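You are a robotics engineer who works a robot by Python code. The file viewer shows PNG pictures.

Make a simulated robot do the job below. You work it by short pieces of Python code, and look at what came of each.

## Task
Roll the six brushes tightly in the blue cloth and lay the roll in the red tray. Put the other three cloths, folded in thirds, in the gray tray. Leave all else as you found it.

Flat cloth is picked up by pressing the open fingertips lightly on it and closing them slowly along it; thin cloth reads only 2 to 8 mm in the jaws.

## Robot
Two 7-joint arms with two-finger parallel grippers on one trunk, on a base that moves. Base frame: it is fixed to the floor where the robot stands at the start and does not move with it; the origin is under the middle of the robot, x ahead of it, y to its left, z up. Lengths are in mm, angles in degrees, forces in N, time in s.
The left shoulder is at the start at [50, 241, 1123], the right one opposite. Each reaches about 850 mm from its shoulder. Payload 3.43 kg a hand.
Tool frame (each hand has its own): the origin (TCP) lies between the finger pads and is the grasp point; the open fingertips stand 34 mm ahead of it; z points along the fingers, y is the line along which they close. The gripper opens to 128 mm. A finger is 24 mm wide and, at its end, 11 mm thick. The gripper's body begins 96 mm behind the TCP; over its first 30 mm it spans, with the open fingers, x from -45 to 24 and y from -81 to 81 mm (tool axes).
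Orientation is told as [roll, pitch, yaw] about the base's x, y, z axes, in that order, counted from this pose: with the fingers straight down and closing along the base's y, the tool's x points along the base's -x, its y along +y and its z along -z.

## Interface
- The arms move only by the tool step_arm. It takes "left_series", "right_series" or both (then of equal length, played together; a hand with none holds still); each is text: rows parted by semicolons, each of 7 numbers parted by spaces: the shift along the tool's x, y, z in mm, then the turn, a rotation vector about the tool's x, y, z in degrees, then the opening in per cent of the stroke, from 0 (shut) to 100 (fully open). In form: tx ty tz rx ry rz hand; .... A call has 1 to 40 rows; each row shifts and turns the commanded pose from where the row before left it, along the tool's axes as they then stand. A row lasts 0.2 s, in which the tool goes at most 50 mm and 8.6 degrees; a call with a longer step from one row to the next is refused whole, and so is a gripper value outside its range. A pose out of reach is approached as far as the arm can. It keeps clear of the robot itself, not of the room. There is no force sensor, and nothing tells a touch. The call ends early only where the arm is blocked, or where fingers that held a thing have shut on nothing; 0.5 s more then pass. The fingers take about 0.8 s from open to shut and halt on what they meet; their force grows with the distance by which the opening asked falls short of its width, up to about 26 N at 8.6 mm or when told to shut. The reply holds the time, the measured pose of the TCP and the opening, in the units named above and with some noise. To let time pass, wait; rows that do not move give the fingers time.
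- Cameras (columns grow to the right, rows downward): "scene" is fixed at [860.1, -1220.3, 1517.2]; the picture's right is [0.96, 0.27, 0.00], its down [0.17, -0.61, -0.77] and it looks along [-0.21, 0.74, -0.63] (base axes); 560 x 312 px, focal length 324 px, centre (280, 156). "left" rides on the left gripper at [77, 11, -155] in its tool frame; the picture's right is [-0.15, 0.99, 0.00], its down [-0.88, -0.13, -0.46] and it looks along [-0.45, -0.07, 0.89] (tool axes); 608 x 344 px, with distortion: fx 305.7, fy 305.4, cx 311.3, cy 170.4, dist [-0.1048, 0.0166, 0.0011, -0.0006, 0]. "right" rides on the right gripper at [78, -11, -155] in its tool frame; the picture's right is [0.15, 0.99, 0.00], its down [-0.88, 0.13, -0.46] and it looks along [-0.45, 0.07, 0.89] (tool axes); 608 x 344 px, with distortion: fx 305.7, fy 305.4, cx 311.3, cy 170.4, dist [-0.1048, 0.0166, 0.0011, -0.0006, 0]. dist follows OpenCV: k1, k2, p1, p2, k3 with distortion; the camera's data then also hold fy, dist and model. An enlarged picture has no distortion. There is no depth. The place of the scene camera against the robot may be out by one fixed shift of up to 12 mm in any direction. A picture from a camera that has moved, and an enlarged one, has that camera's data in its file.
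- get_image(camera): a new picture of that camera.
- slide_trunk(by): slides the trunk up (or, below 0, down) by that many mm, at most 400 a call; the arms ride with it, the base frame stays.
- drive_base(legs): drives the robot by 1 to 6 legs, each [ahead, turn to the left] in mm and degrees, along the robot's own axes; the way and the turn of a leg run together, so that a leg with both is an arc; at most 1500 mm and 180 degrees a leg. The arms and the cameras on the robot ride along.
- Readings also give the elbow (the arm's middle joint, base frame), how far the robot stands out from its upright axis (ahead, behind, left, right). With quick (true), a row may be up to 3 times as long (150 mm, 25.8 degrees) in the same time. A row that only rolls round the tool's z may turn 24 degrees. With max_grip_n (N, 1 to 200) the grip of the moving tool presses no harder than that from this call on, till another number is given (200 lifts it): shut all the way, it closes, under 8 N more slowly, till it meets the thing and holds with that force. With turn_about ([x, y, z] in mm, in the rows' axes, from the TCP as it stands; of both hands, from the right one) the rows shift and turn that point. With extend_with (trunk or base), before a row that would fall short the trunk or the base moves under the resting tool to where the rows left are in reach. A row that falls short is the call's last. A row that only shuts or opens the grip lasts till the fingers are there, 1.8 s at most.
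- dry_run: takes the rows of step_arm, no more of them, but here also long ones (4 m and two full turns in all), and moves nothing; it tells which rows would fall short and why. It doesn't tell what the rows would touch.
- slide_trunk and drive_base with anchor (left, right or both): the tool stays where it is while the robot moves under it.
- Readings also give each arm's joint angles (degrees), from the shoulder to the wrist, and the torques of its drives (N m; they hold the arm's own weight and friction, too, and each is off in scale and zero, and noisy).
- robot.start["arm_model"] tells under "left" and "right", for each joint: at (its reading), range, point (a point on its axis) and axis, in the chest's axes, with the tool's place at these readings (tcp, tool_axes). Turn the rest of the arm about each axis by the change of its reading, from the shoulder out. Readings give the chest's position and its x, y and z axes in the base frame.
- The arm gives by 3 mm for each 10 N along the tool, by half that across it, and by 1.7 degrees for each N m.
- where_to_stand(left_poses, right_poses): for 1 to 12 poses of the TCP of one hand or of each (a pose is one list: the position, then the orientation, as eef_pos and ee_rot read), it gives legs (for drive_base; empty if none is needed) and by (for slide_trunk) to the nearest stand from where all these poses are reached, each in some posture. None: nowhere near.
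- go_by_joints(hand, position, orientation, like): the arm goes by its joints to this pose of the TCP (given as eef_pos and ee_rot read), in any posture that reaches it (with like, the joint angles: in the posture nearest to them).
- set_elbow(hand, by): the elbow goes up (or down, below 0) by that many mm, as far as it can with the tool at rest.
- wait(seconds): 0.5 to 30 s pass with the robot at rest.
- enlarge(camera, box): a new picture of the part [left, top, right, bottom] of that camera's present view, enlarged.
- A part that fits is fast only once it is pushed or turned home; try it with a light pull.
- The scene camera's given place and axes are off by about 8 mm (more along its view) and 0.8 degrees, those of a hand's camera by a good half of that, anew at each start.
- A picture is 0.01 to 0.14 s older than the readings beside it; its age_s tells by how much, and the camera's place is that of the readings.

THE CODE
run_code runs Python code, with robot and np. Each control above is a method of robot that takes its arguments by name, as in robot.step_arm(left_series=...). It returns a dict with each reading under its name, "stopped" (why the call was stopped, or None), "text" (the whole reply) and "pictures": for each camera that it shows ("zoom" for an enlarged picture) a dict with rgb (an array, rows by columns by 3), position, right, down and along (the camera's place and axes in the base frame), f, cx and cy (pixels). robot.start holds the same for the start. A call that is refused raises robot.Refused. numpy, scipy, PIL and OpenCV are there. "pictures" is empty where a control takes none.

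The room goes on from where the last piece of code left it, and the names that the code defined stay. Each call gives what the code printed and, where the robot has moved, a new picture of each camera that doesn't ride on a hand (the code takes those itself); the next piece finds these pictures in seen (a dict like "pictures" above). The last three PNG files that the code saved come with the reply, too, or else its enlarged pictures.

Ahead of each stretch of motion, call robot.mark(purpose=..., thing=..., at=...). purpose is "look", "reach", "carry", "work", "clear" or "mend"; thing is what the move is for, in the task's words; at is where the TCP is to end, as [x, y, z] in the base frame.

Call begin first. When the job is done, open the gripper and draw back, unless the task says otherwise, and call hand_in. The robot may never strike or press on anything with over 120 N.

Request:
begin()

```text
The code runs in /workdir/runs/start0.
time: 0.0
left_eef_pos: [416.9, 342.7, 989.7]
left_ee_rot: [-0.1, 0.1, 0.0]
left_opening: 128.0
left_joint angles: [117.0, 66.8, -103.9, 107.0, -76.6, 97.5, -140.1]
left_joint torques: [9.44, -4.12, 8.69, -2.26, 0.01, 0.06, -0.14]
left_elbow: [177.0, 518.1, 1182.0]
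right_eef_pos: [300.3, -411.7, 1009.0]
right_ee_rot: [0.0, 0.0, 0.1]
right_opening: 128.0
right_joint angles: [27.6, 104.1, -10.0, 123.0, -69.4, 98.0, -150.3]
right_joint torques: [3.8, 8.94, 5.69, -2.53, 0.11, 0.03, -0.17]
right_elbow: [34.0, -543.0, 1196.0]
trunk travel left (down, up): [-294.0, 107.0]
robot x, y, heading: [-0.4, -1.6, -0.2]
stands out: [460.0, 280.0, 580.0, 610.0]
chest position: [0.0, -0.0, 1122.7]
chest axes: [[1.0, 0.0, 0.0], [0.0, 1.0, 0.0], [0.0, 0.0, 1.0]]
at 0 s; pictures: scene
```

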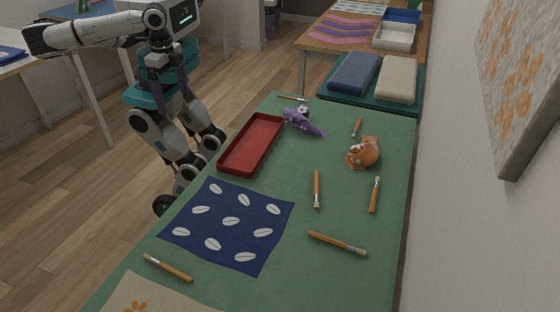

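```python
import json
from PIL import Image
print({k:v for k,v in robot.start.items() if k not in('pictures','text')})
def save(p,name,scale=1):
    im=Image.fromarray(np.asarray(p['rgb']).astype(np.uint8))
    if scale!=1: im=im.resize((im.width*scale,im.height*scale),Image.LANCZOS)
    im.save(name)
P={}
for c in ['scene','left','right']:
    r=robot.get_image(camera=c)
    P[c]=r['pictures'][c]
    print(c,{k:v for k,v in P[c].items() if k!='rgb'})
    save(P[c],c+'.png',2)
```

```text
{'stopped': None, 'time': 0.0, 'left_eef_pos': [416.9, 342.7, 989.7], 'left_ee_rot': [-0.1, 0.1, 0.0], 'left_opening': 128.0, 'left_joint angles': [117.0, 66.8, -103.9, 107.0, -76.6, 97.5, -140.1], 'left_joint torques': [9.44, -4.12, 8.69, -2.26, 0.01, 0.06, -0.14], 'left_elbow': [177.0, 518.1, 1182.0], 'right_eef_pos': [300.3, -411.7, 1009.0], 'right_ee_rot': [0.0, 0.0, 0.1], 'right_opening': 128.0, 'right_joint angles': [27.6, 104.1, -10.0, 123.0, -69.4, 98.0, -150.3], 'right_joint torques': [3.8, 8.94, 5.69, -2.53, 0.11, 0.03, -0.17], 'right_elbow': [34.0, -543.0, 1196.0], 'trunk travel left (down, up)': [-294.0, 107.0], 'robot x, y, heading': [-0.4, -1.6, -0.2], 'stands out': [460.0, 280.0, 580.0, 610.0], 'chest position': [0.0, -0.0, 1122.7], 'chest axes': [[1.0, 0.0, 0.0], [0.0, 1.0, 0.0], [0.0, 0.0, 1.0]], 'arm_model': {'left': {'at': [117.03, 66.75, -103.91, 107.04, -76.61, 97.54, -140.12], 'range': [[-66.0, 170.0], [-23.0, 147.0], [-147.0, 147.0], [2.0, 144.0], [-164.0, 164.0], [-115.0, 115.0], [-172.0, 172.0]], 'point': [[50.0, 176.8, 0.0], [50.0, 241.2, 0.0], [82.7, 326.6, 16.7], [177.1, 518.3, 59.4], [262.1, 472.6, 76.5], [417.4, 343.0, 103.0], [417.3, 342.9, 48.0]], 'axis': [[0.0, -1.0, 0.0], [-0.4544, 0.0, 0.8908], [-0.3516, -0.9188, -0.1793], [0.2444, 0.0949, -0.965], [-0.761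, 0.6356, -0.1302], [0.6412, 0.7673, -0.0022], [0.0021, 0.001, 1.0]], 'slides': [False, False, False, False, False, False, False], 'tcp': [416.9, 342.7, -133.0], 'tool_axes': [[-1.0, 0.0001, 0.0021], [0.0001, 1.0, -0.001], [-0.0021, -0.001, -1.0]]}, 'right': {'at': [27.65, 104.13, -10.01, 122.96, -69.39, 98.04, -150.28], 'range': [[-66.0, 170.0], [-23.0, 147.0], [-147.0, 147.0], [2.0, 144.0], [-164.0, 164.0], [-115.0, 115.0], [-172.0, 172.0]], 'point': [[50.0, -176.7, 0.0], [50.0, -241.1, 0.0], [39.5, -331.3, 20.1], [33.9, -542.6, 73.2], [124.8, -512.1, 93.6], [300.1, -411.8, 122.3], [300.1, -411.8, 67.3]], 'axis': [[0.0, -1.0, 0.0], [-0.8858, 0.0, -0.4641], [-0.1133, -0.9698, 0.2162], [-0.2892, 0.2403, 0.9266], [0.8592, 0.492, 0.1406], [-0.4969, 0.8678, -0.0002], [0.0007, 0.0002, -1.0]], 'slides': [False, False, False, False, False, False, False], 'tcp': [300.3, -411.7, -113.7], 'tool_axes': [[-1.0, -0.0013, -0.0007], [-0.0013, 1.0, 0.0002], [0.0007, 0.0002, -1.0]]}}}
scene {'position': array([  860.1, -1220.3,  1517.2]), 'right': array([0.9615, 0.2747, 0.    ]), 'down': array([ 0.174 , -0.6091, -0.7738]), 'along': array([-0.2126,  0.744 , -0.6335]), 'f': 323.9, 'cx': 280.0, 'cy': 156.0, 'age_s': 0.031}
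left {'position': array([ 339.2,  355. , 1144.9]), 'right': array([ 0.1473,  0.9891, -0.0016]), 'down': array([ 0.8812, -0.1304,  0.4545]), 'along': array([ 0.4493, -0.0684, -0.8907]), 'f': 305.7, 'cx': 311.3, 'cy': 170.4, 'fy': 305.4, 'dist': array([-0.1048,  0.0166,  0.0011, -0.0006,  0.    ]), 'model': 'radial', 'age_s': 0.045}
right {'position': array([ 222.6, -423.7, 1163.9]), 'right': array([-1.470e-01,  9.891e-01, -6.000e-04]), 'down': array([0.8798, 0.131 , 0.4569]), 'along': array([ 0.452 ,  0.0666, -0.8895]), 'f': 305.7, 'cx': 311.3, 'cy': 170.4, 'fy': 305.4, 'dist': array([-0.1048,  0.0166,  0.0011, -0.0006,  0.    ]), 'model': 'radial', 'age_s': 0.032}
at 0 s; pictures: scene.png, left.png, right.png
```

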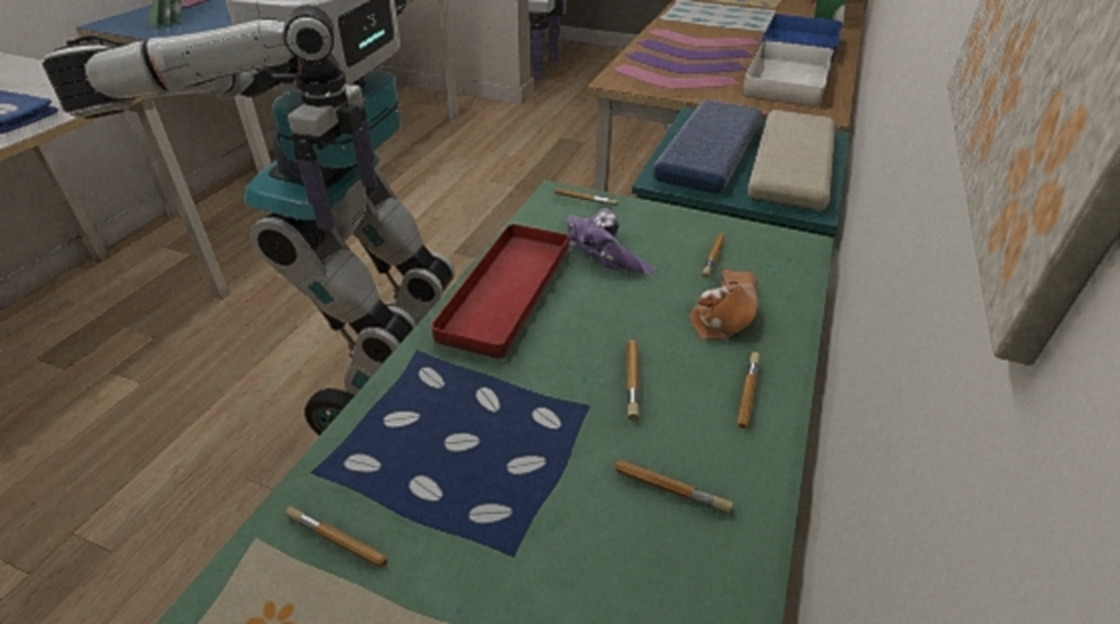

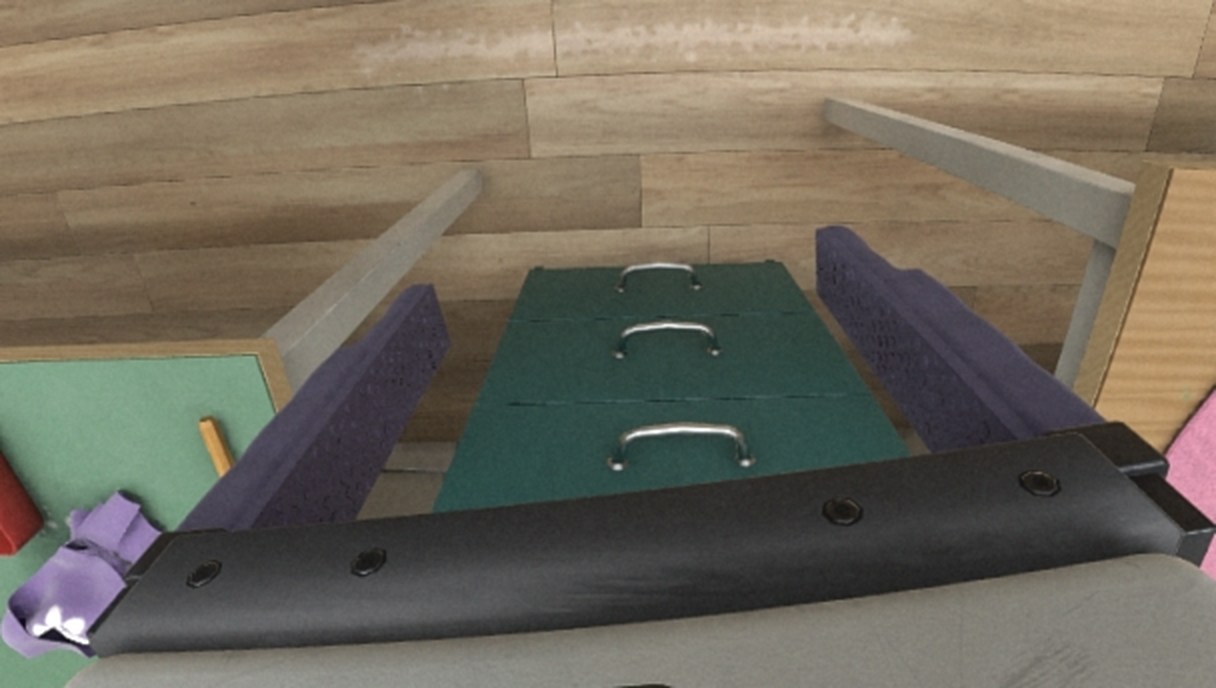

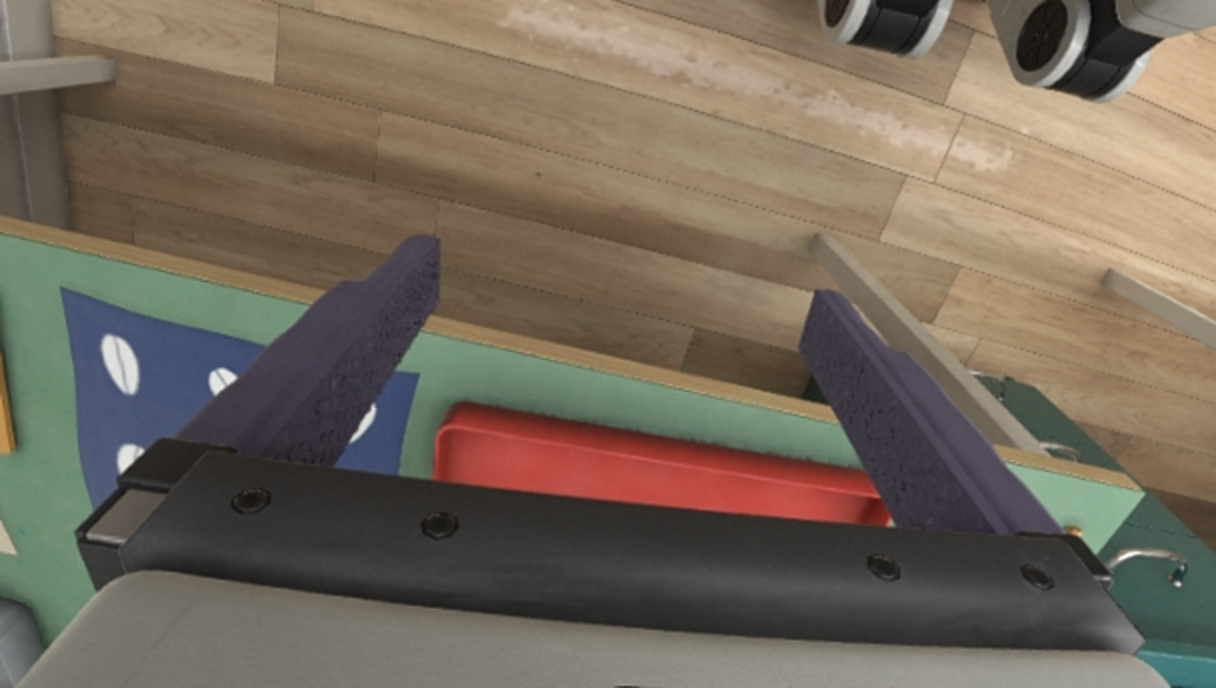

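```python
def zoom(cam,box,name=None):
    r=robot.enlarge(camera=cam,box=box)
    p=r['pictures']['zoom']
    if name: save(p,name)
    return p
Z1=zoom('scene',[70,150,300,312],'z1.png')
Z2=zoom('scene',[250,80,430,210],'z2.png')
Z3=zoom('scene',[280,0,440,110],'z3.png')
print(Z1['rgb'].shape,{k:v for k,v in Z1.items() if k!='rgb'})
```

```text
(312, 560, 3) {'position': array([  860.1, -1220.3,  1517.2]), 'right': array([0.9615, 0.2747, 0.    ]), 'down': array([ 0.174 , -0.6091, -0.7738]), 'along': array([-0.2126,  0.744 , -0.6335]), 'f': 623.9, 'cx': 463.0, 'cy': 11.6, 'age_s': 0.031}
at 0 s; pictures: z1.png, z2.png, z3.png
```

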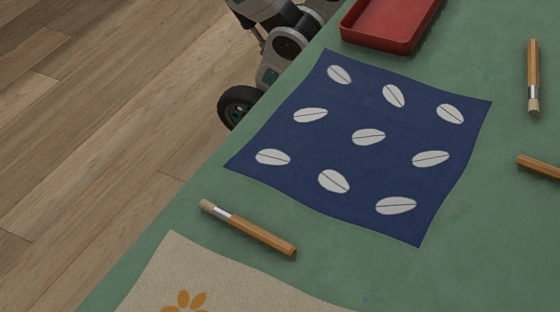

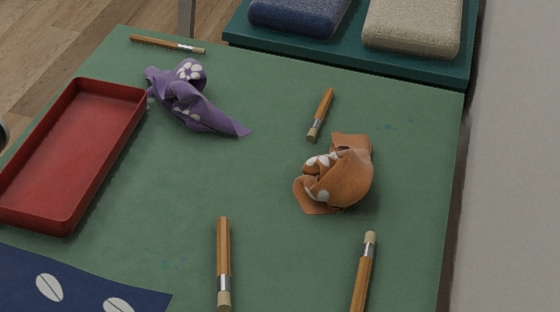

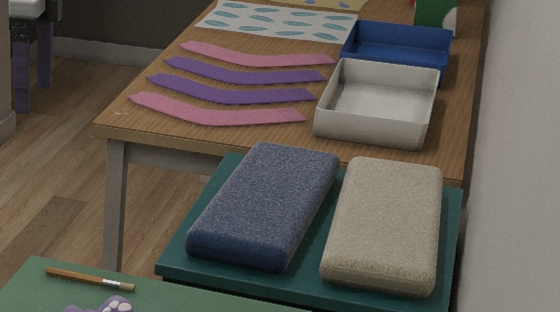

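```python
import cv2
from scipy.spatial.transform import Rotation as Rot
def ray(p,u,v):
    if 'dist' in p and p['dist'] is not None:
        K=np.array([[p['f'],0,p['cx']],[0,p['fy'],p['cy']],[0,0,1]])
        xy=cv2.undistortPointsIter(np.array([[[u,v]]],float),K,np.array(p['dist'],float),None,None,(cv2.TERM_CRITERIA_COUNT,50,1e-9))[0,0]
    else:
        xy=np.array([(u-p['cx'])/p['f'],(v-p['cy'])/p.get('fy',p['f'])])
    d=np.array(p['right'])*xy[0]+np.array(p['down'])*xy[1]+np.array(p['along'])
    return np.array(p['position'],float),d/np.linalg.norm(d)
def onz(p,u,v,z):
    o,d=ray(p,u,v); return o+d*(z-o[2])/d[2]
def proj(p,X):
    X=np.atleast_2d(np.array(X,float))-np.array(p['position'])
    x=X@p['right']/(X@p['along']); y=X@p['down']/(X@p['along'])
    if 'dist' in p and p['dist'] is not None:
        k1,k2,p1,p2,k3=p['dist']; r2=x*x+y*y; s=1+k1*r2+k2*r2*r2+k3*r2**3
        x,y=x*s+2*p1*x*y+p2*(r2+2*x*x), y*s+p1*(r2+2*y*y)+2*p2*x*y
    return np.stack([p['cx']+p['f']*x,p['cy']+p.get('fy',p['f'])*y],1)
def tri(*obs):
    A=np.zeros((3,3));b=np.zeros(3);rs=[]
    for p,u,v in obs:
        o,d=ray(p,u,v);M=np.eye(3)-np.outer(d,d);A+=M;b+=M@o;rs.append((o,M))
    X=np.linalg.solve(A,b)
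    return X.round(1),[round(float(np.linalg.norm(M@(X-o))),1) for o,M in rs]
print('blue near right',tri((Z1,223,166),(P['right'],30.5,143.5)))
print('blue near left',tri((Z1,325,48),(P['right'],209.5,187)))
print('table corner',tri((Z2,119,24),(P['right'],571,245.5),(P['left'],130,177)))
print('brush tip',tri((Z2,130,37),(P['left'],103,211)))
ZR=zoom('right',[0,100,200,344],'z1.png')
ZR2=zoom('right',[0,230,120,344],'z2.png')
ZL=zoom('left',[0,150,200,344],'z3.png')
```

```text
blue near right (array([ 408.8, -794. ,  807.8]), [14.1, 14.1])
blue near left (array([ 435.8, -536.7,  812.6]), [12.3, 12.3])
table corner (array([478. ,  73.9, 798. ]), [22.1, 12.5, 16.0])
brush tip (array([509.8,  29.1, 810.4]), [18.0, 18.0])
at 0 s; pictures: z1.png, z2.png, z3.png
```

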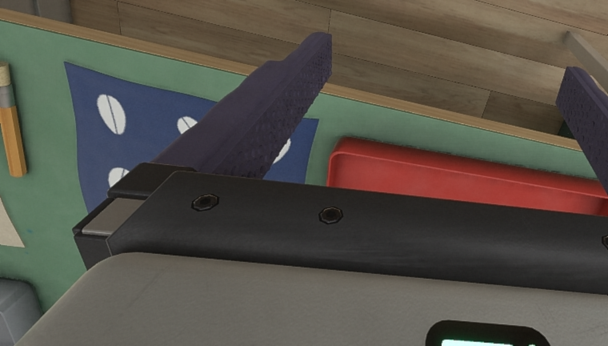

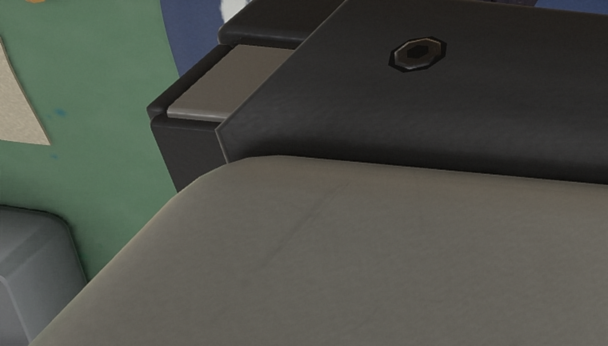

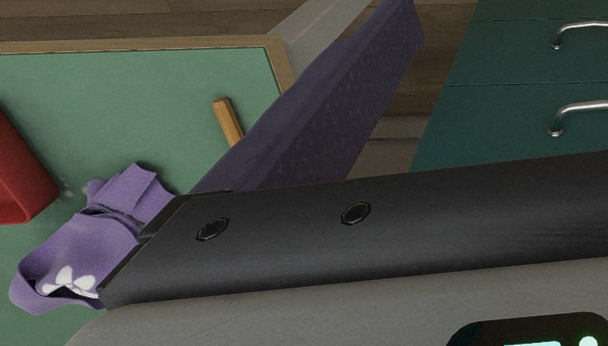

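```python
def topdown(p,z,xr,yr,s=1.0):
    # image: up = +x, left = +y
    xs=np.arange(xr[1],xr[0],-1/s); ys=np.arange(yr[1],yr[0],-1/s)
    Y,X=np.meshgrid(ys,xs)
    pts=np.stack([X.ravel(),Y.ravel(),np.full(X.size,z)],1)
    uv=proj(p,pts).astype(np.float32)
    rel=pts-np.array(p['position']); dep=rel@p['along']
    rr=np.hypot(rel@p['right'],rel@p['down'])/np.maximum(dep,1e-6)
    uv[(dep<=0)|(rr>1.6)]=-10
    im=cv2.remap(np.asarray(p['rgb']).astype(np.uint8),uv[:,0].reshape(X.shape),uv[:,1].reshape(X.shape),cv2.INTER_CUBIC)
    return im
def grid(im,xr,yr,s,step=100):
    im=np.ascontiguousarray(im).copy(); ov=im.copy()
    for x in range(int(np.ceil(xr[0]/step))*step,int(xr[1])+1,step):
        v=int(round((xr[1]-x)*s)); cv2.line(ov,(0,v),(im.shape[1],v),(255,255,0),1)
    for y in range(int(np.ceil(yr[0]/step))*step,int(yr[1])+1,step):
        u=int(round((yr[1]-y)*s)); cv2.line(ov,(u,0),(u,im.shape[0]),(255,255,0),1)
    im=cv2.addWeighted(im,0.65,ov,0.35,0)
    for x in range(int(np.ceil(xr[0]/step))*step,int(xr[1])+1,step):
        v=int(round((xr[1]-x)*s)); cv2.putText(im,str(x),(2,v-2),0,0.4,(255,255,255),1)
    for y in range(int(np.ceil(yr[0]/step))*step,int(yr[1])+1,step):
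        u=int(round((yr[1]-y)*s)); cv2.putText(im,str(y),(u+2,12),0,0.4,(255,255,255),1)
    return im
xr=(300,1150);yr=(-1300,200)
Image.fromarray(grid(topdown(P['scene'],800,xr,yr,1),xr,yr,1)).save('top.png')
Image.fromarray(grid(topdown(P['right'],800,xr,yr,1),xr,yr,1)).save('top2.png')
Image.fromarray(grid(topdown(P['left'],800,xr,yr,1),xr,yr,1)).save('top3.png')
```

```text
at 0 s; pictures: top.png, top2.png, top3.png
```

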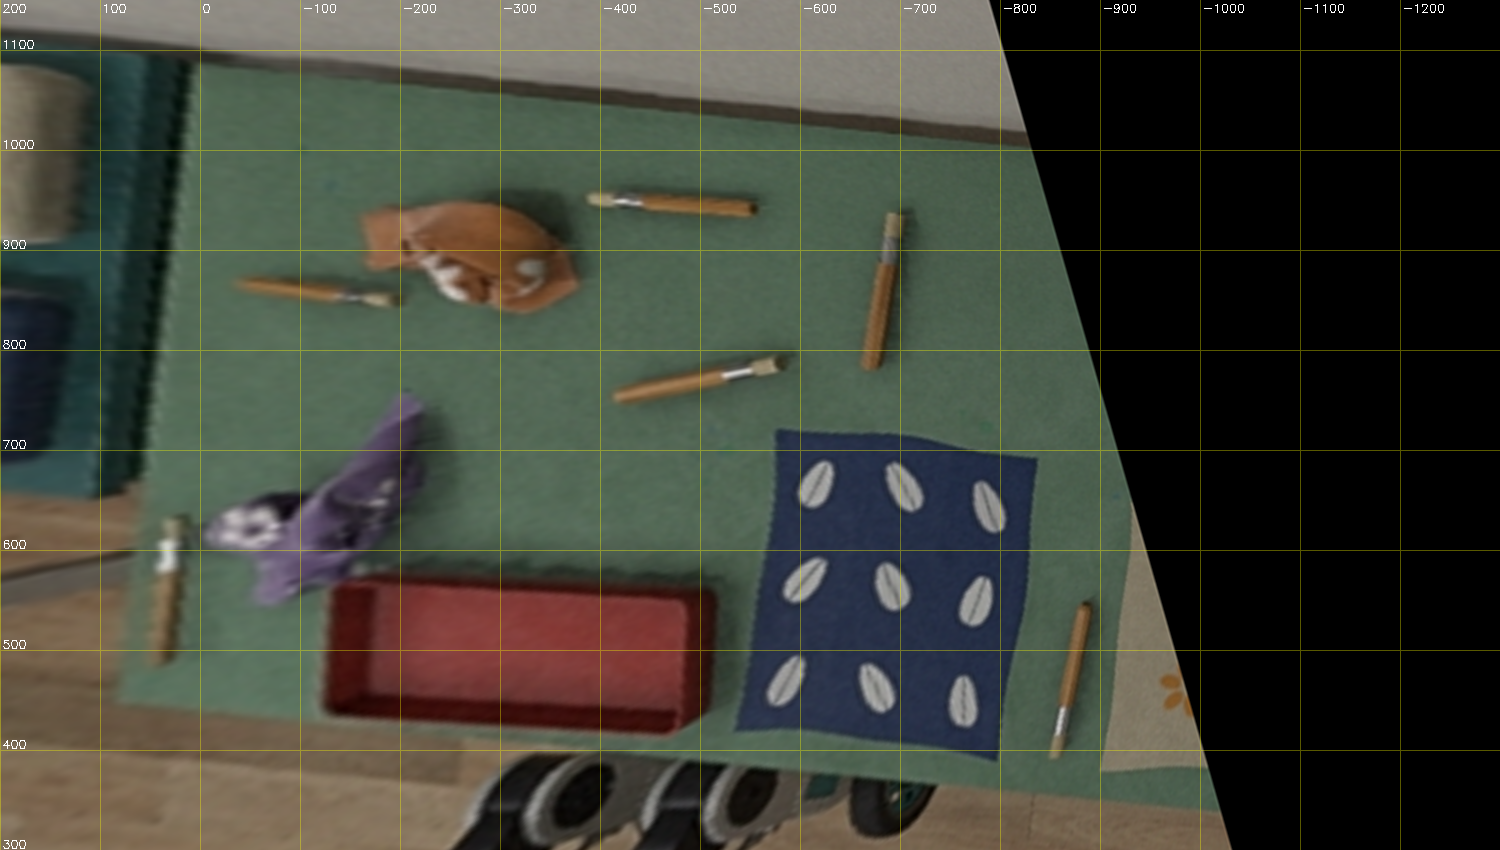

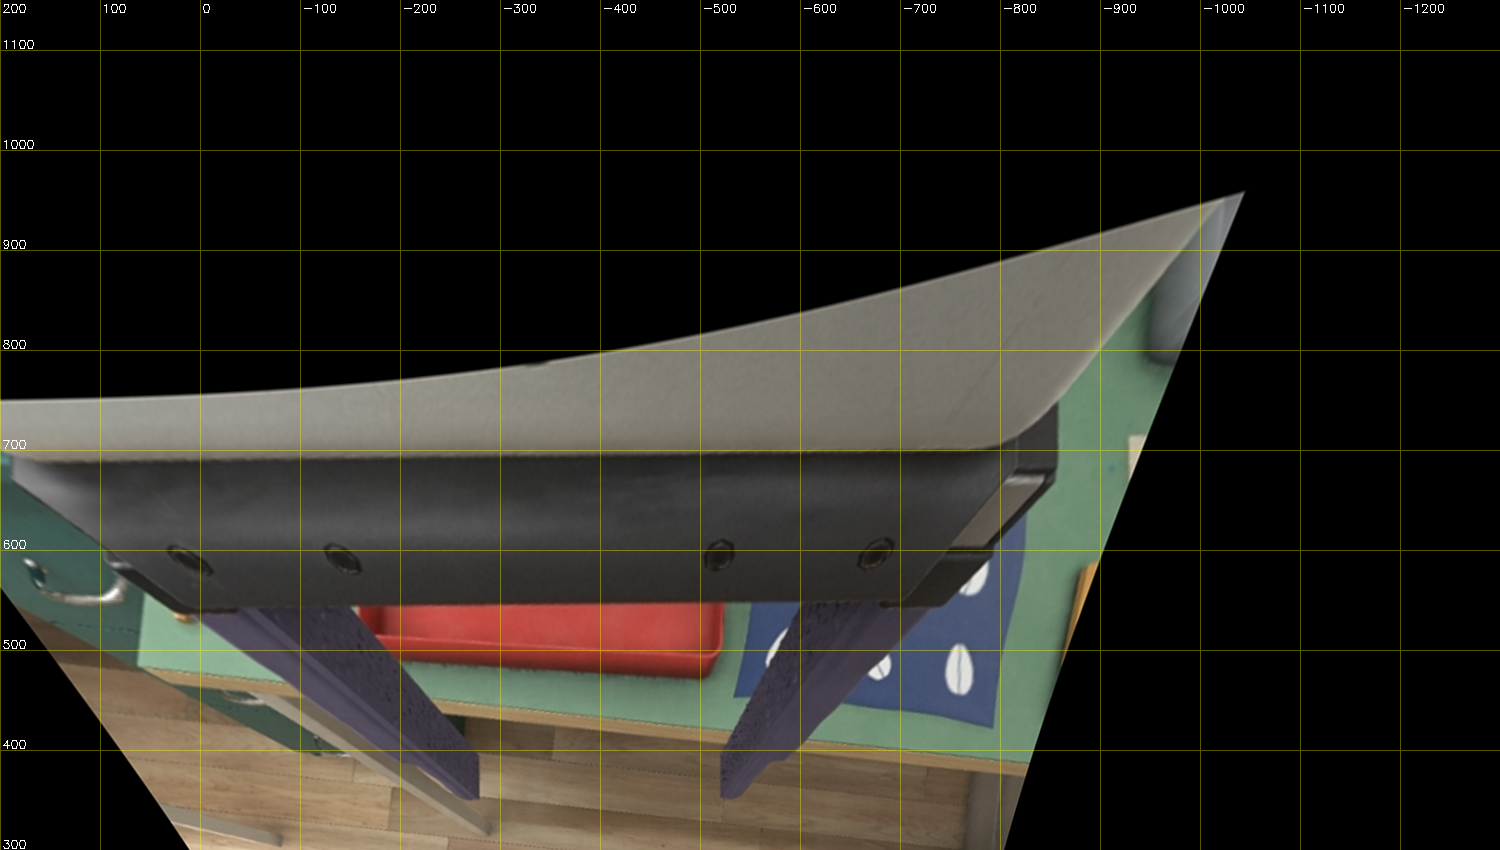

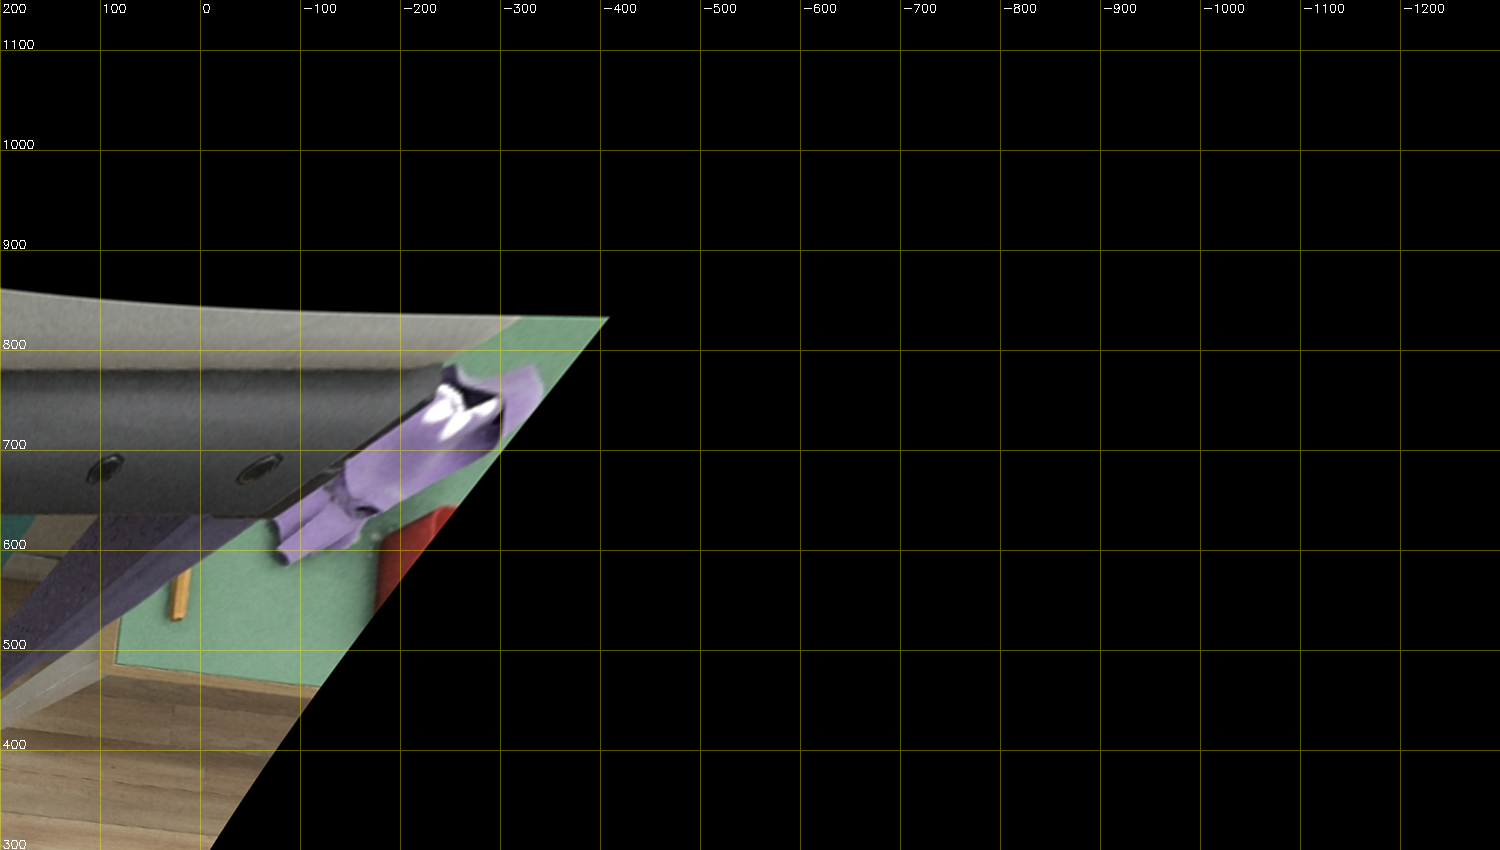

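```python
Za=zoom('scene',[100,0,260,110],'z1.png')
Zb=zoom('scene',[100,100,260,225],'z2.png')
Zc=zoom('right',[380,0,608,100],'z3.png')
```

```text
at 0 s; pictures: z1.png, z2.png, z3.png
```

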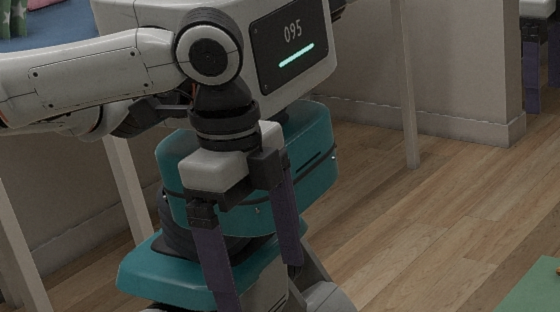

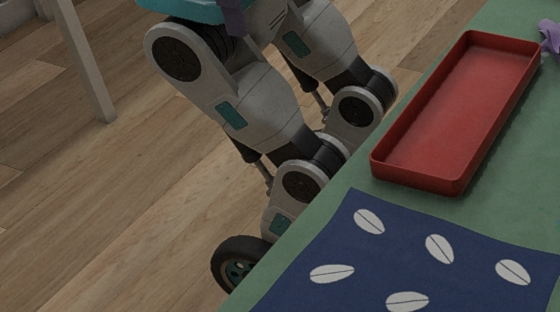

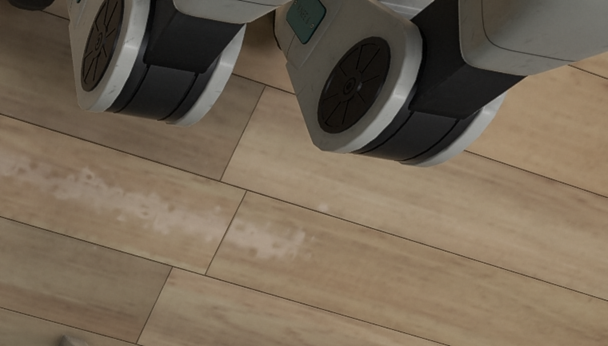

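```python
print('knee R',tri((Zb,299,186),(Zc,98,45)))
print('knee L',tri((Zb,354,107),(Zc,355,85)))
def ony(p,u,v,y):
    o,d=ray(p,u,v); return (o+d*(y-o[1])/d[1]).round()
print('display center',ony(Za,290,45,0),'waist front', ony(Za,300,165,0), ony(Za,330,175,100),'hip',ony(Zb,180,60,-170))
print('wheel',ony(Zb,238,270,-220))
for pose in ([945,-470,830,0,0,0],[945,-470,830,0,-30,0],[945,-470,830,0,30,0],[860,-115,830,0,0,0]):
    r=robot.where_to_stand(right_poses=[pose]); print(pose,r['text'])
```

```text
knee R (array([ 128.8, -223.1,  461.5]), [18.2, 18.2])
knee L (array([134.8,  -1. , 492.4]), [11.1, 11.1])
display center [ 103.    0. 1123.] waist front [ 83.   0. 943.] [ 73. 100. 884.] hip [-129. -170.  663.]
wheel [-112. -220.  130.]
[945, -470, 830, 0, 0, 0] legs: [[0.0, -53.1], [375.0, 0.0], [0.0, 113.1]]
by: 0.0
[945, -470, 830, 0, -30, 0] legs: [[0.0, -36.9], [375.0, 0.0], [0.0, 36.9]]
by: 0.0
[945, -470, 830, 0, 30, 0] legs: None
by: None
[860, -115, 830, 0, 0, 0] legs: [[0.0, 33.7], [270.4, 0.0], [0.0, -3.7]]
by: 0.0
at 0 s; pictures: scene
```

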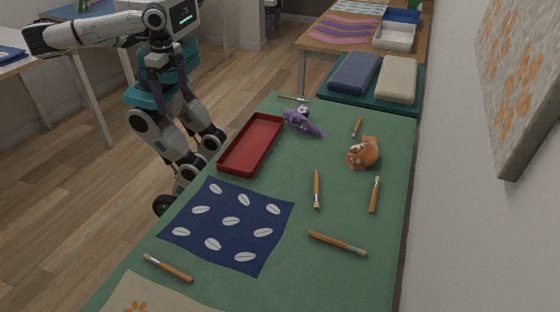

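```python
import time
print('white table leg',onz(P['scene'],110,148,0).round(), 'corner',onz(P['scene'],62,57,750).round())
print('right cam wall base',onz(P['right'],30,60,0).round(),'leg',onz(P['right'],56,35,0).round(),'leg2',onz(P['right'],409,118,0).round())
R0=np.diag([-1.,1,-1])
def R_of(rpy): return Rot.from_euler('xyz',rpy,degrees=True).as_matrix()@R0
def rpy_of(R): return Rot.from_matrix(R@R0.T).as_euler('xyz',degrees=True)
def rot(axis,deg):
    a=np.array(axis,float); return Rot.from_rotvec(a/np.linalg.norm(a)*np.radians(deg)).as_matrix()
ST={}   # last readings
CMD={}  # commanded pose
def upd(r):
    for k,v in r.items():
        if k not in('pictures','text'): ST[k]=v
    return r
def sync(hs=('left','right')):
    for h in hs:
        o=CMD[h][2] if h in CMD else ST[h+'_opening']
        CMD[h]=[np.array(ST[h+'_eef_pos'],float),R_of(ST[h+'_ee_rot']),o]
upd(robot.start); sync()
def show():
    for h in('left','right'):
        p=np.array(ST[h+'_eef_pos']); 
        print(h,p,ST[h+'_ee_rot'],'open',ST[h+'_opening'],'err',(p-CMD[h][0]).round(1),'q',ST[h+'_joint angles'])
    print('t',ST['time'],'base',ST['robot x, y, heading'],'chest',ST['chest position'],'stopped',ST['stopped'])
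# forward model
AM=robot.start['arm_model']
def fk(h,q):
    m=AM[h]; T=np.eye(4); pts=[]
    for i in range(7):
        a=np.array(m['axis'][i]);p=np.array(m['point'][i]);R=rot(a,q[i]-m['at'][i])
        pts.append(T[:3,:3]@p+T[:3,3])
        Ti=np.eye(4);Ti[:3,:3]=R;Ti[:3,3]=p-R@p;T=T@Ti
    return T[:3,:3]@np.array(m['tcp'])+T[:3,3], T[:3,:3]@np.array(m['tool_axes']).T, np.array(pts)
print(fk('left',ST['left_joint angles'])[:2])
print(robot.dry_run(left_series='0 0 0 0 0 -90 100')['text'])
```

```text
white table leg [-922.  298.    0.] corner [-904.  220.  750.]
right cam wall base [  490. -1507.     0.] leg [  385. -1374.     0.] leg2 [524.  14.   0.]
(array([ 417.00720544,  342.90486844, -133.13393937]), array([[-0.99999891, -0.00164793, -0.00196961],
       [-0.00164568,  0.99999671, -0.00221116],
       [ 0.00197335, -0.0022077 , -0.99999832]]))
every row is in reach
at 0 s; pictures: scene
```

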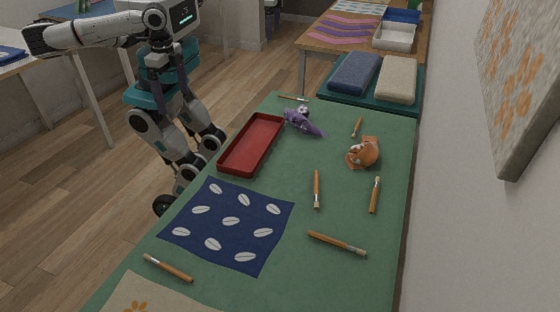

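```python
robot.mark(purpose='reach',thing='brushes and blue cloth',at=[450,-1080,1009])
t=time.time()
r=upd(robot.drive_base(legs=[[0,-89.8],[420,0],[322,84]]))
print(r['text'],time.time()-t); sync()
def pics(cams=('scene','left','right'),sv=True,scale=2):
    out={}
    for c in cams:
        out[c]=robot.get_image(camera=c)['pictures'][c]
        if sv: save(out[c],c+'.png',scale)
    return out
P1=pics()
```

```text
time: 10.0
left_eef_pos: [655.8, -360.4, 989.7]
left_ee_rot: [-0.1, 0.1, -7.5]
left_opening: 128.0
left_joint angles: [116.8, 66.7, -103.7, 107.0, -76.6, 97.6, -140.1]
left_joint torques: [9.59, -4.19, 8.57, -2.54, -0.02, 0.09, -0.11]
left_elbow: [441.0, -155.0, 1182.0]
right_eef_pos: [441.6, -1092.7, 1008.6]
right_ee_rot: [0.0, 0.0, -7.4]
right_opening: 128.0
right_joint angles: [27.7, 104.0, -10.1, 123.0, -69.5, 98.1, -150.2]
right_joint torques: [4.42, 9.5, 5.5, -2.25, 0.14, -0.09, -0.18]
right_elbow: [161.0, -1188.0, 1195.0]
trunk travel left (down, up): [-294.0, 107.0]
robot x, y, heading: [200.2, -643.8, -7.4]
stands out: [460.0, 280.0, 580.0, 610.0]
chest position: [197.7, -645.5, 1122.7]
chest axes: [[0.9915, -0.1304, 0.0002], [0.1304, 0.9915, 0.0001], [-0.0002, -0.0001, 1.0]]
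cut short: leg 3 5.180391311645508
at 10 s; pictures: scene, scene.png, left.png, right.png
```

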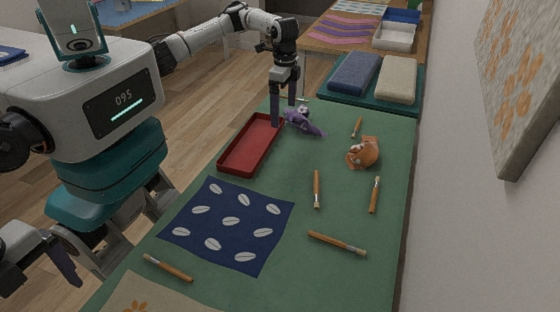

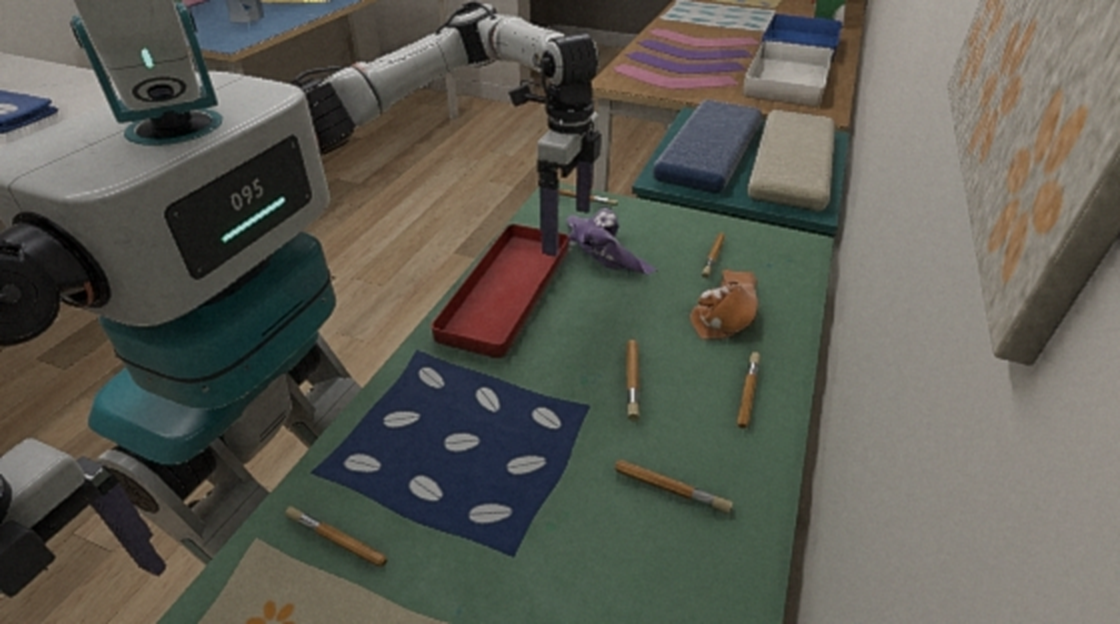

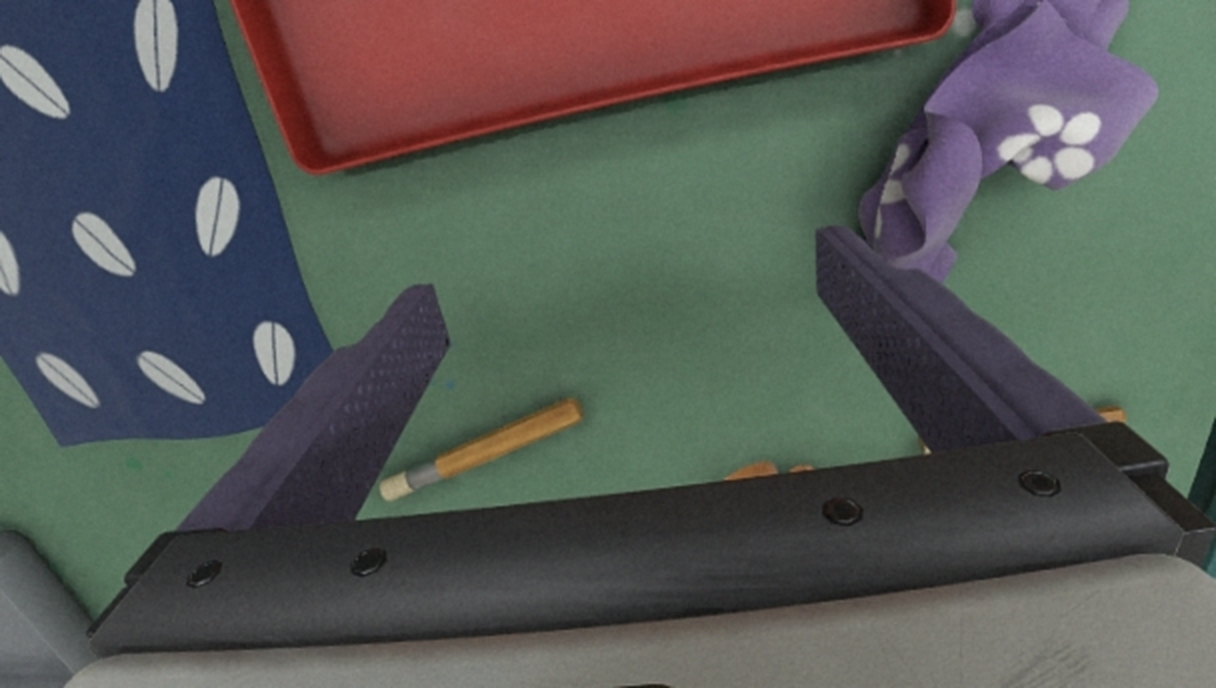

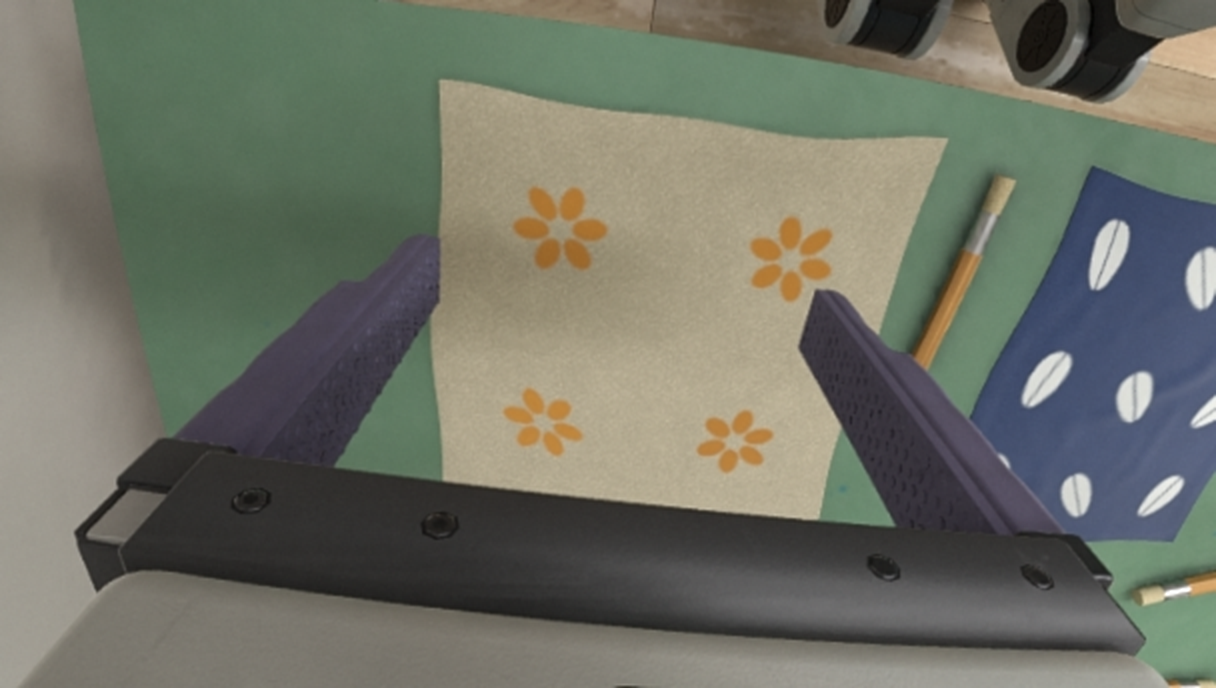

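```python
print({k:v for k,v in r.items() if k not in('pictures','text')})
xr=(250,1100);yr=(-1500,100)
Image.fromarray(grid(topdown(P1['right'],800,xr,yr,1),xr,yr,1)).save('top2.png')
Image.fromarray(grid(topdown(P1['left'],800,xr,yr,1),xr,yr,1)).save('top3.png')
Zs=zoom('scene',[0,100,230,312],'z1.png')
```

```text
{'stopped': None, 'time': 10.0, 'left_eef_pos': [655.8, -360.4, 989.7], 'left_ee_rot': [-0.1, 0.1, -7.5], 'left_opening': 128.0, 'left_joint angles': [116.8, 66.7, -103.7, 107.0, -76.6, 97.6, -140.1], 'left_joint torques': [9.59, -4.19, 8.57, -2.54, -0.02, 0.09, -0.11], 'left_elbow': [441.0, -155.0, 1182.0], 'right_eef_pos': [441.6, -1092.7, 1008.6], 'right_ee_rot': [0.0, 0.0, -7.4], 'right_opening': 128.0, 'right_joint angles': [27.7, 104.0, -10.1, 123.0, -69.5, 98.1, -150.2], 'right_joint torques': [4.42, 9.5, 5.5, -2.25, 0.14, -0.09, -0.18], 'right_elbow': [161.0, -1188.0, 1195.0], 'trunk travel left (down, up)': [-294.0, 107.0], 'robot x, y, heading': [200.2, -643.8, -7.4], 'stands out': [460.0, 280.0, 580.0, 610.0], 'chest position': [197.7, -645.5, 1122.7], 'chest axes': [[0.9915, -0.1304, 0.0002], [0.1304, 0.9915, 0.0001], [-0.0002, -0.0001, 1.0]], 'cut short': 'leg 3'}
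at 10 s; pictures: top2.png, top3.png, z1.png
```

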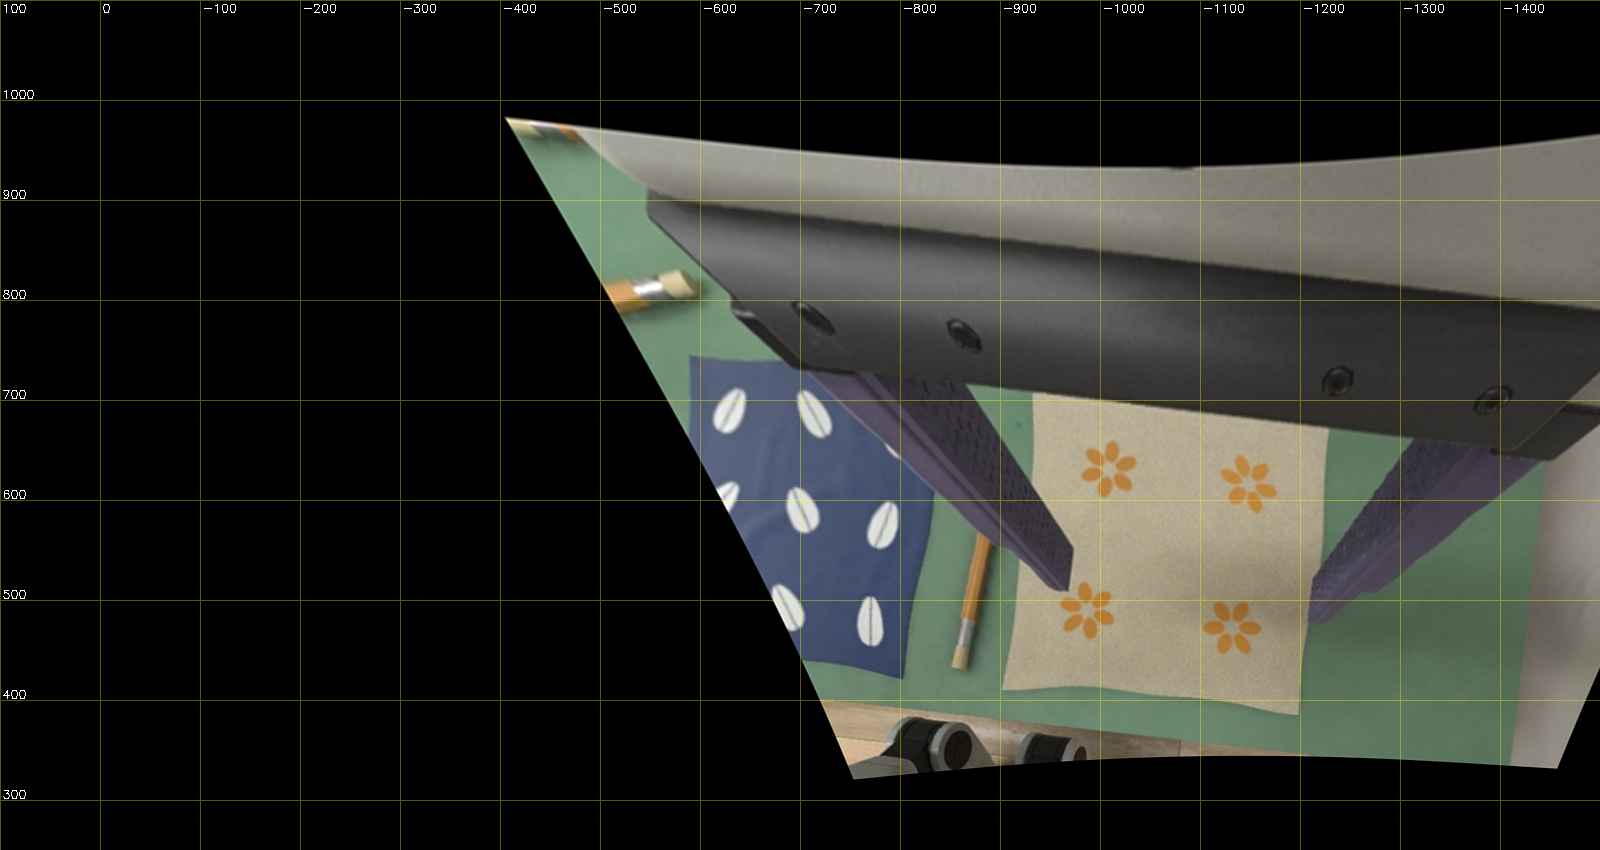

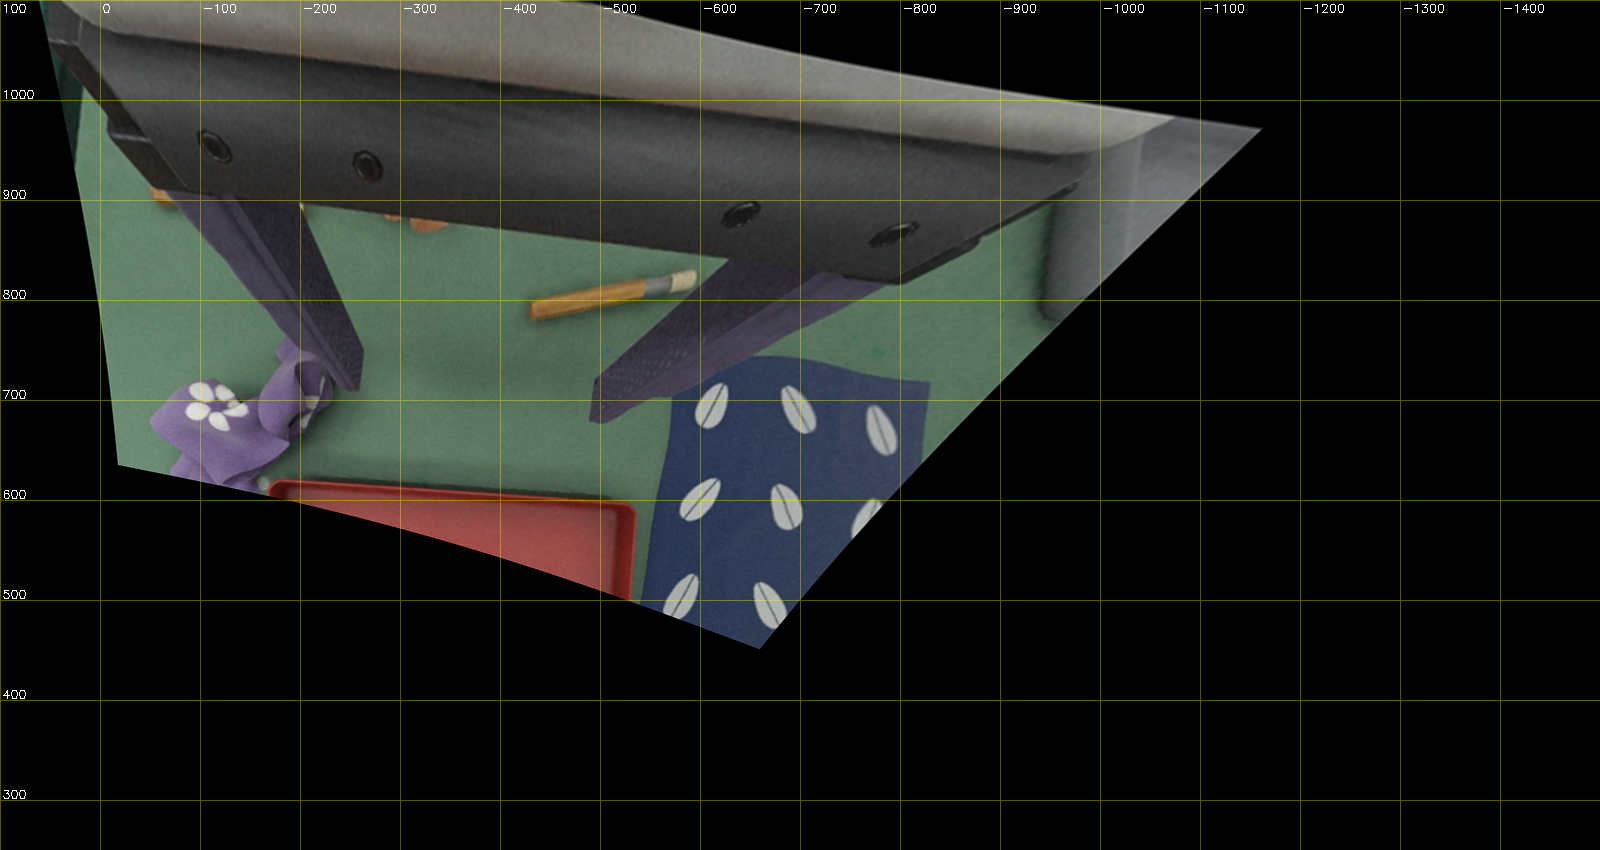

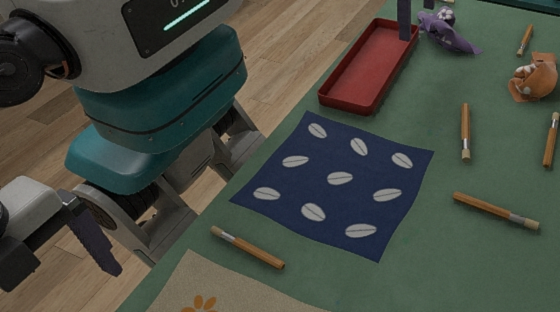

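```python
from scipy import ndimage as ndi
from scipy.optimize import least_squares
def leaves(p,z=795,xr=(400,780),yr=(-860,-520),s=2):
    im=topdown(p,z,xr,yr,s).astype(float)
    g=im[...,0]
    m=(im.min(2)>105)&((im.max(2)-im.min(2))<30)
    m=ndi.binary_closing(m,iterations=4); m=ndi.binary_opening(m,iterations=3)
    lab,n=ndi.label(m); out=[]
    for i in range(1,n+1):
        vv,uu=np.nonzero(lab==i); a=len(vv)/s/s
        if 800<a<1500:
            ring=ndi.binary_dilation(lab==i,iterations=10)&~ndi.binary_dilation(lab==i,iterations=5)
            c=im[ring]; 
            if np.mean((c[:,2]>c[:,0]+15)&(c[:,2]>c[:,1]+5)&(c[:,1]>c[:,0]))>0.93:
                X=np.array([xr[1]-vv.mean()/s,yr[1]-uu.mean()/s,z]); out.append((X,proj(p,X)[0],a))
    return out
LEAF=np.array([[692,-620],[690,-706],[668,-790],[600,-607],[592,-694],[575,-775],[503,-589],[494,-678],[478,-763]],float)
OBS=[] # (cam, picture, point id, uv)
Zblue=zoom('scene',[140,170,310,285])
for cam,p,off in [('left',P1['left'],0),('right',P1['right'],0),('right',P['right'],0),('scene',Zblue,25)]:
    for X,uv,a in leaves(p):
        d=np.linalg.norm(LEAF-X[:2]-[off,0],axis=1); i=d.argmin()
        print(cam,i,X.round(1),round(a),round(d[i]))
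        OBS.append((cam,p,'leaf%d'%i,uv))
Zf1=zoom('left',[170,110,270,200],'z1.png'); Zf2=zoom('left',[370,90,470,180],'z2.png')
Zf3=zoom('scene',[245,60,325,140],'z3.png')
```

```text
left 0 [ 695.5 -615.8  795. ] 1070 5
left 1 [ 691.6 -703.   795. ] 1098 3
left 2 [ 670.4 -787.1  795. ] 1094 4
left 3 [ 600.8 -603.3  795. ] 1094 4
left 4 [ 593.  -690.6  795. ] 1120 4
right 0 [ 693.5 -623.2  795. ] 1245 4
right 1 [ 690.2 -708.2  795. ] 1207 2
right 4 [ 592.8 -696.3  795. ] 1250 2
right 5 [ 577.4 -778.8  795. ] 1188 4
right 8 [ 479.7 -765.4  795. ] 1085 3
right 8 [ 483.5 -763.5  795. ] 1224 6
scene 0 [ 665.3 -613.   795. ] 1048 7
scene 1 [ 662.3 -701.   795. ] 1064 6
scene 2 [ 642.  -786.1  795. ] 1050 4
scene 3 [ 569.4 -601.   795. ] 1094 8
scene 4 [ 562.4 -688.9  795. ] 1120 7
scene 5 [ 547.3 -774.   795. ] 1096 3
scene 6 [ 467.3 -582.8  795. ] 1078 12
scene 7 [ 460.6 -673.4  795. ] 1076 10
scene 8 [ 446.5 -760.5  795. ] 1023 7
at 10 s; pictures: z1.png, z2.png, z3.png
```

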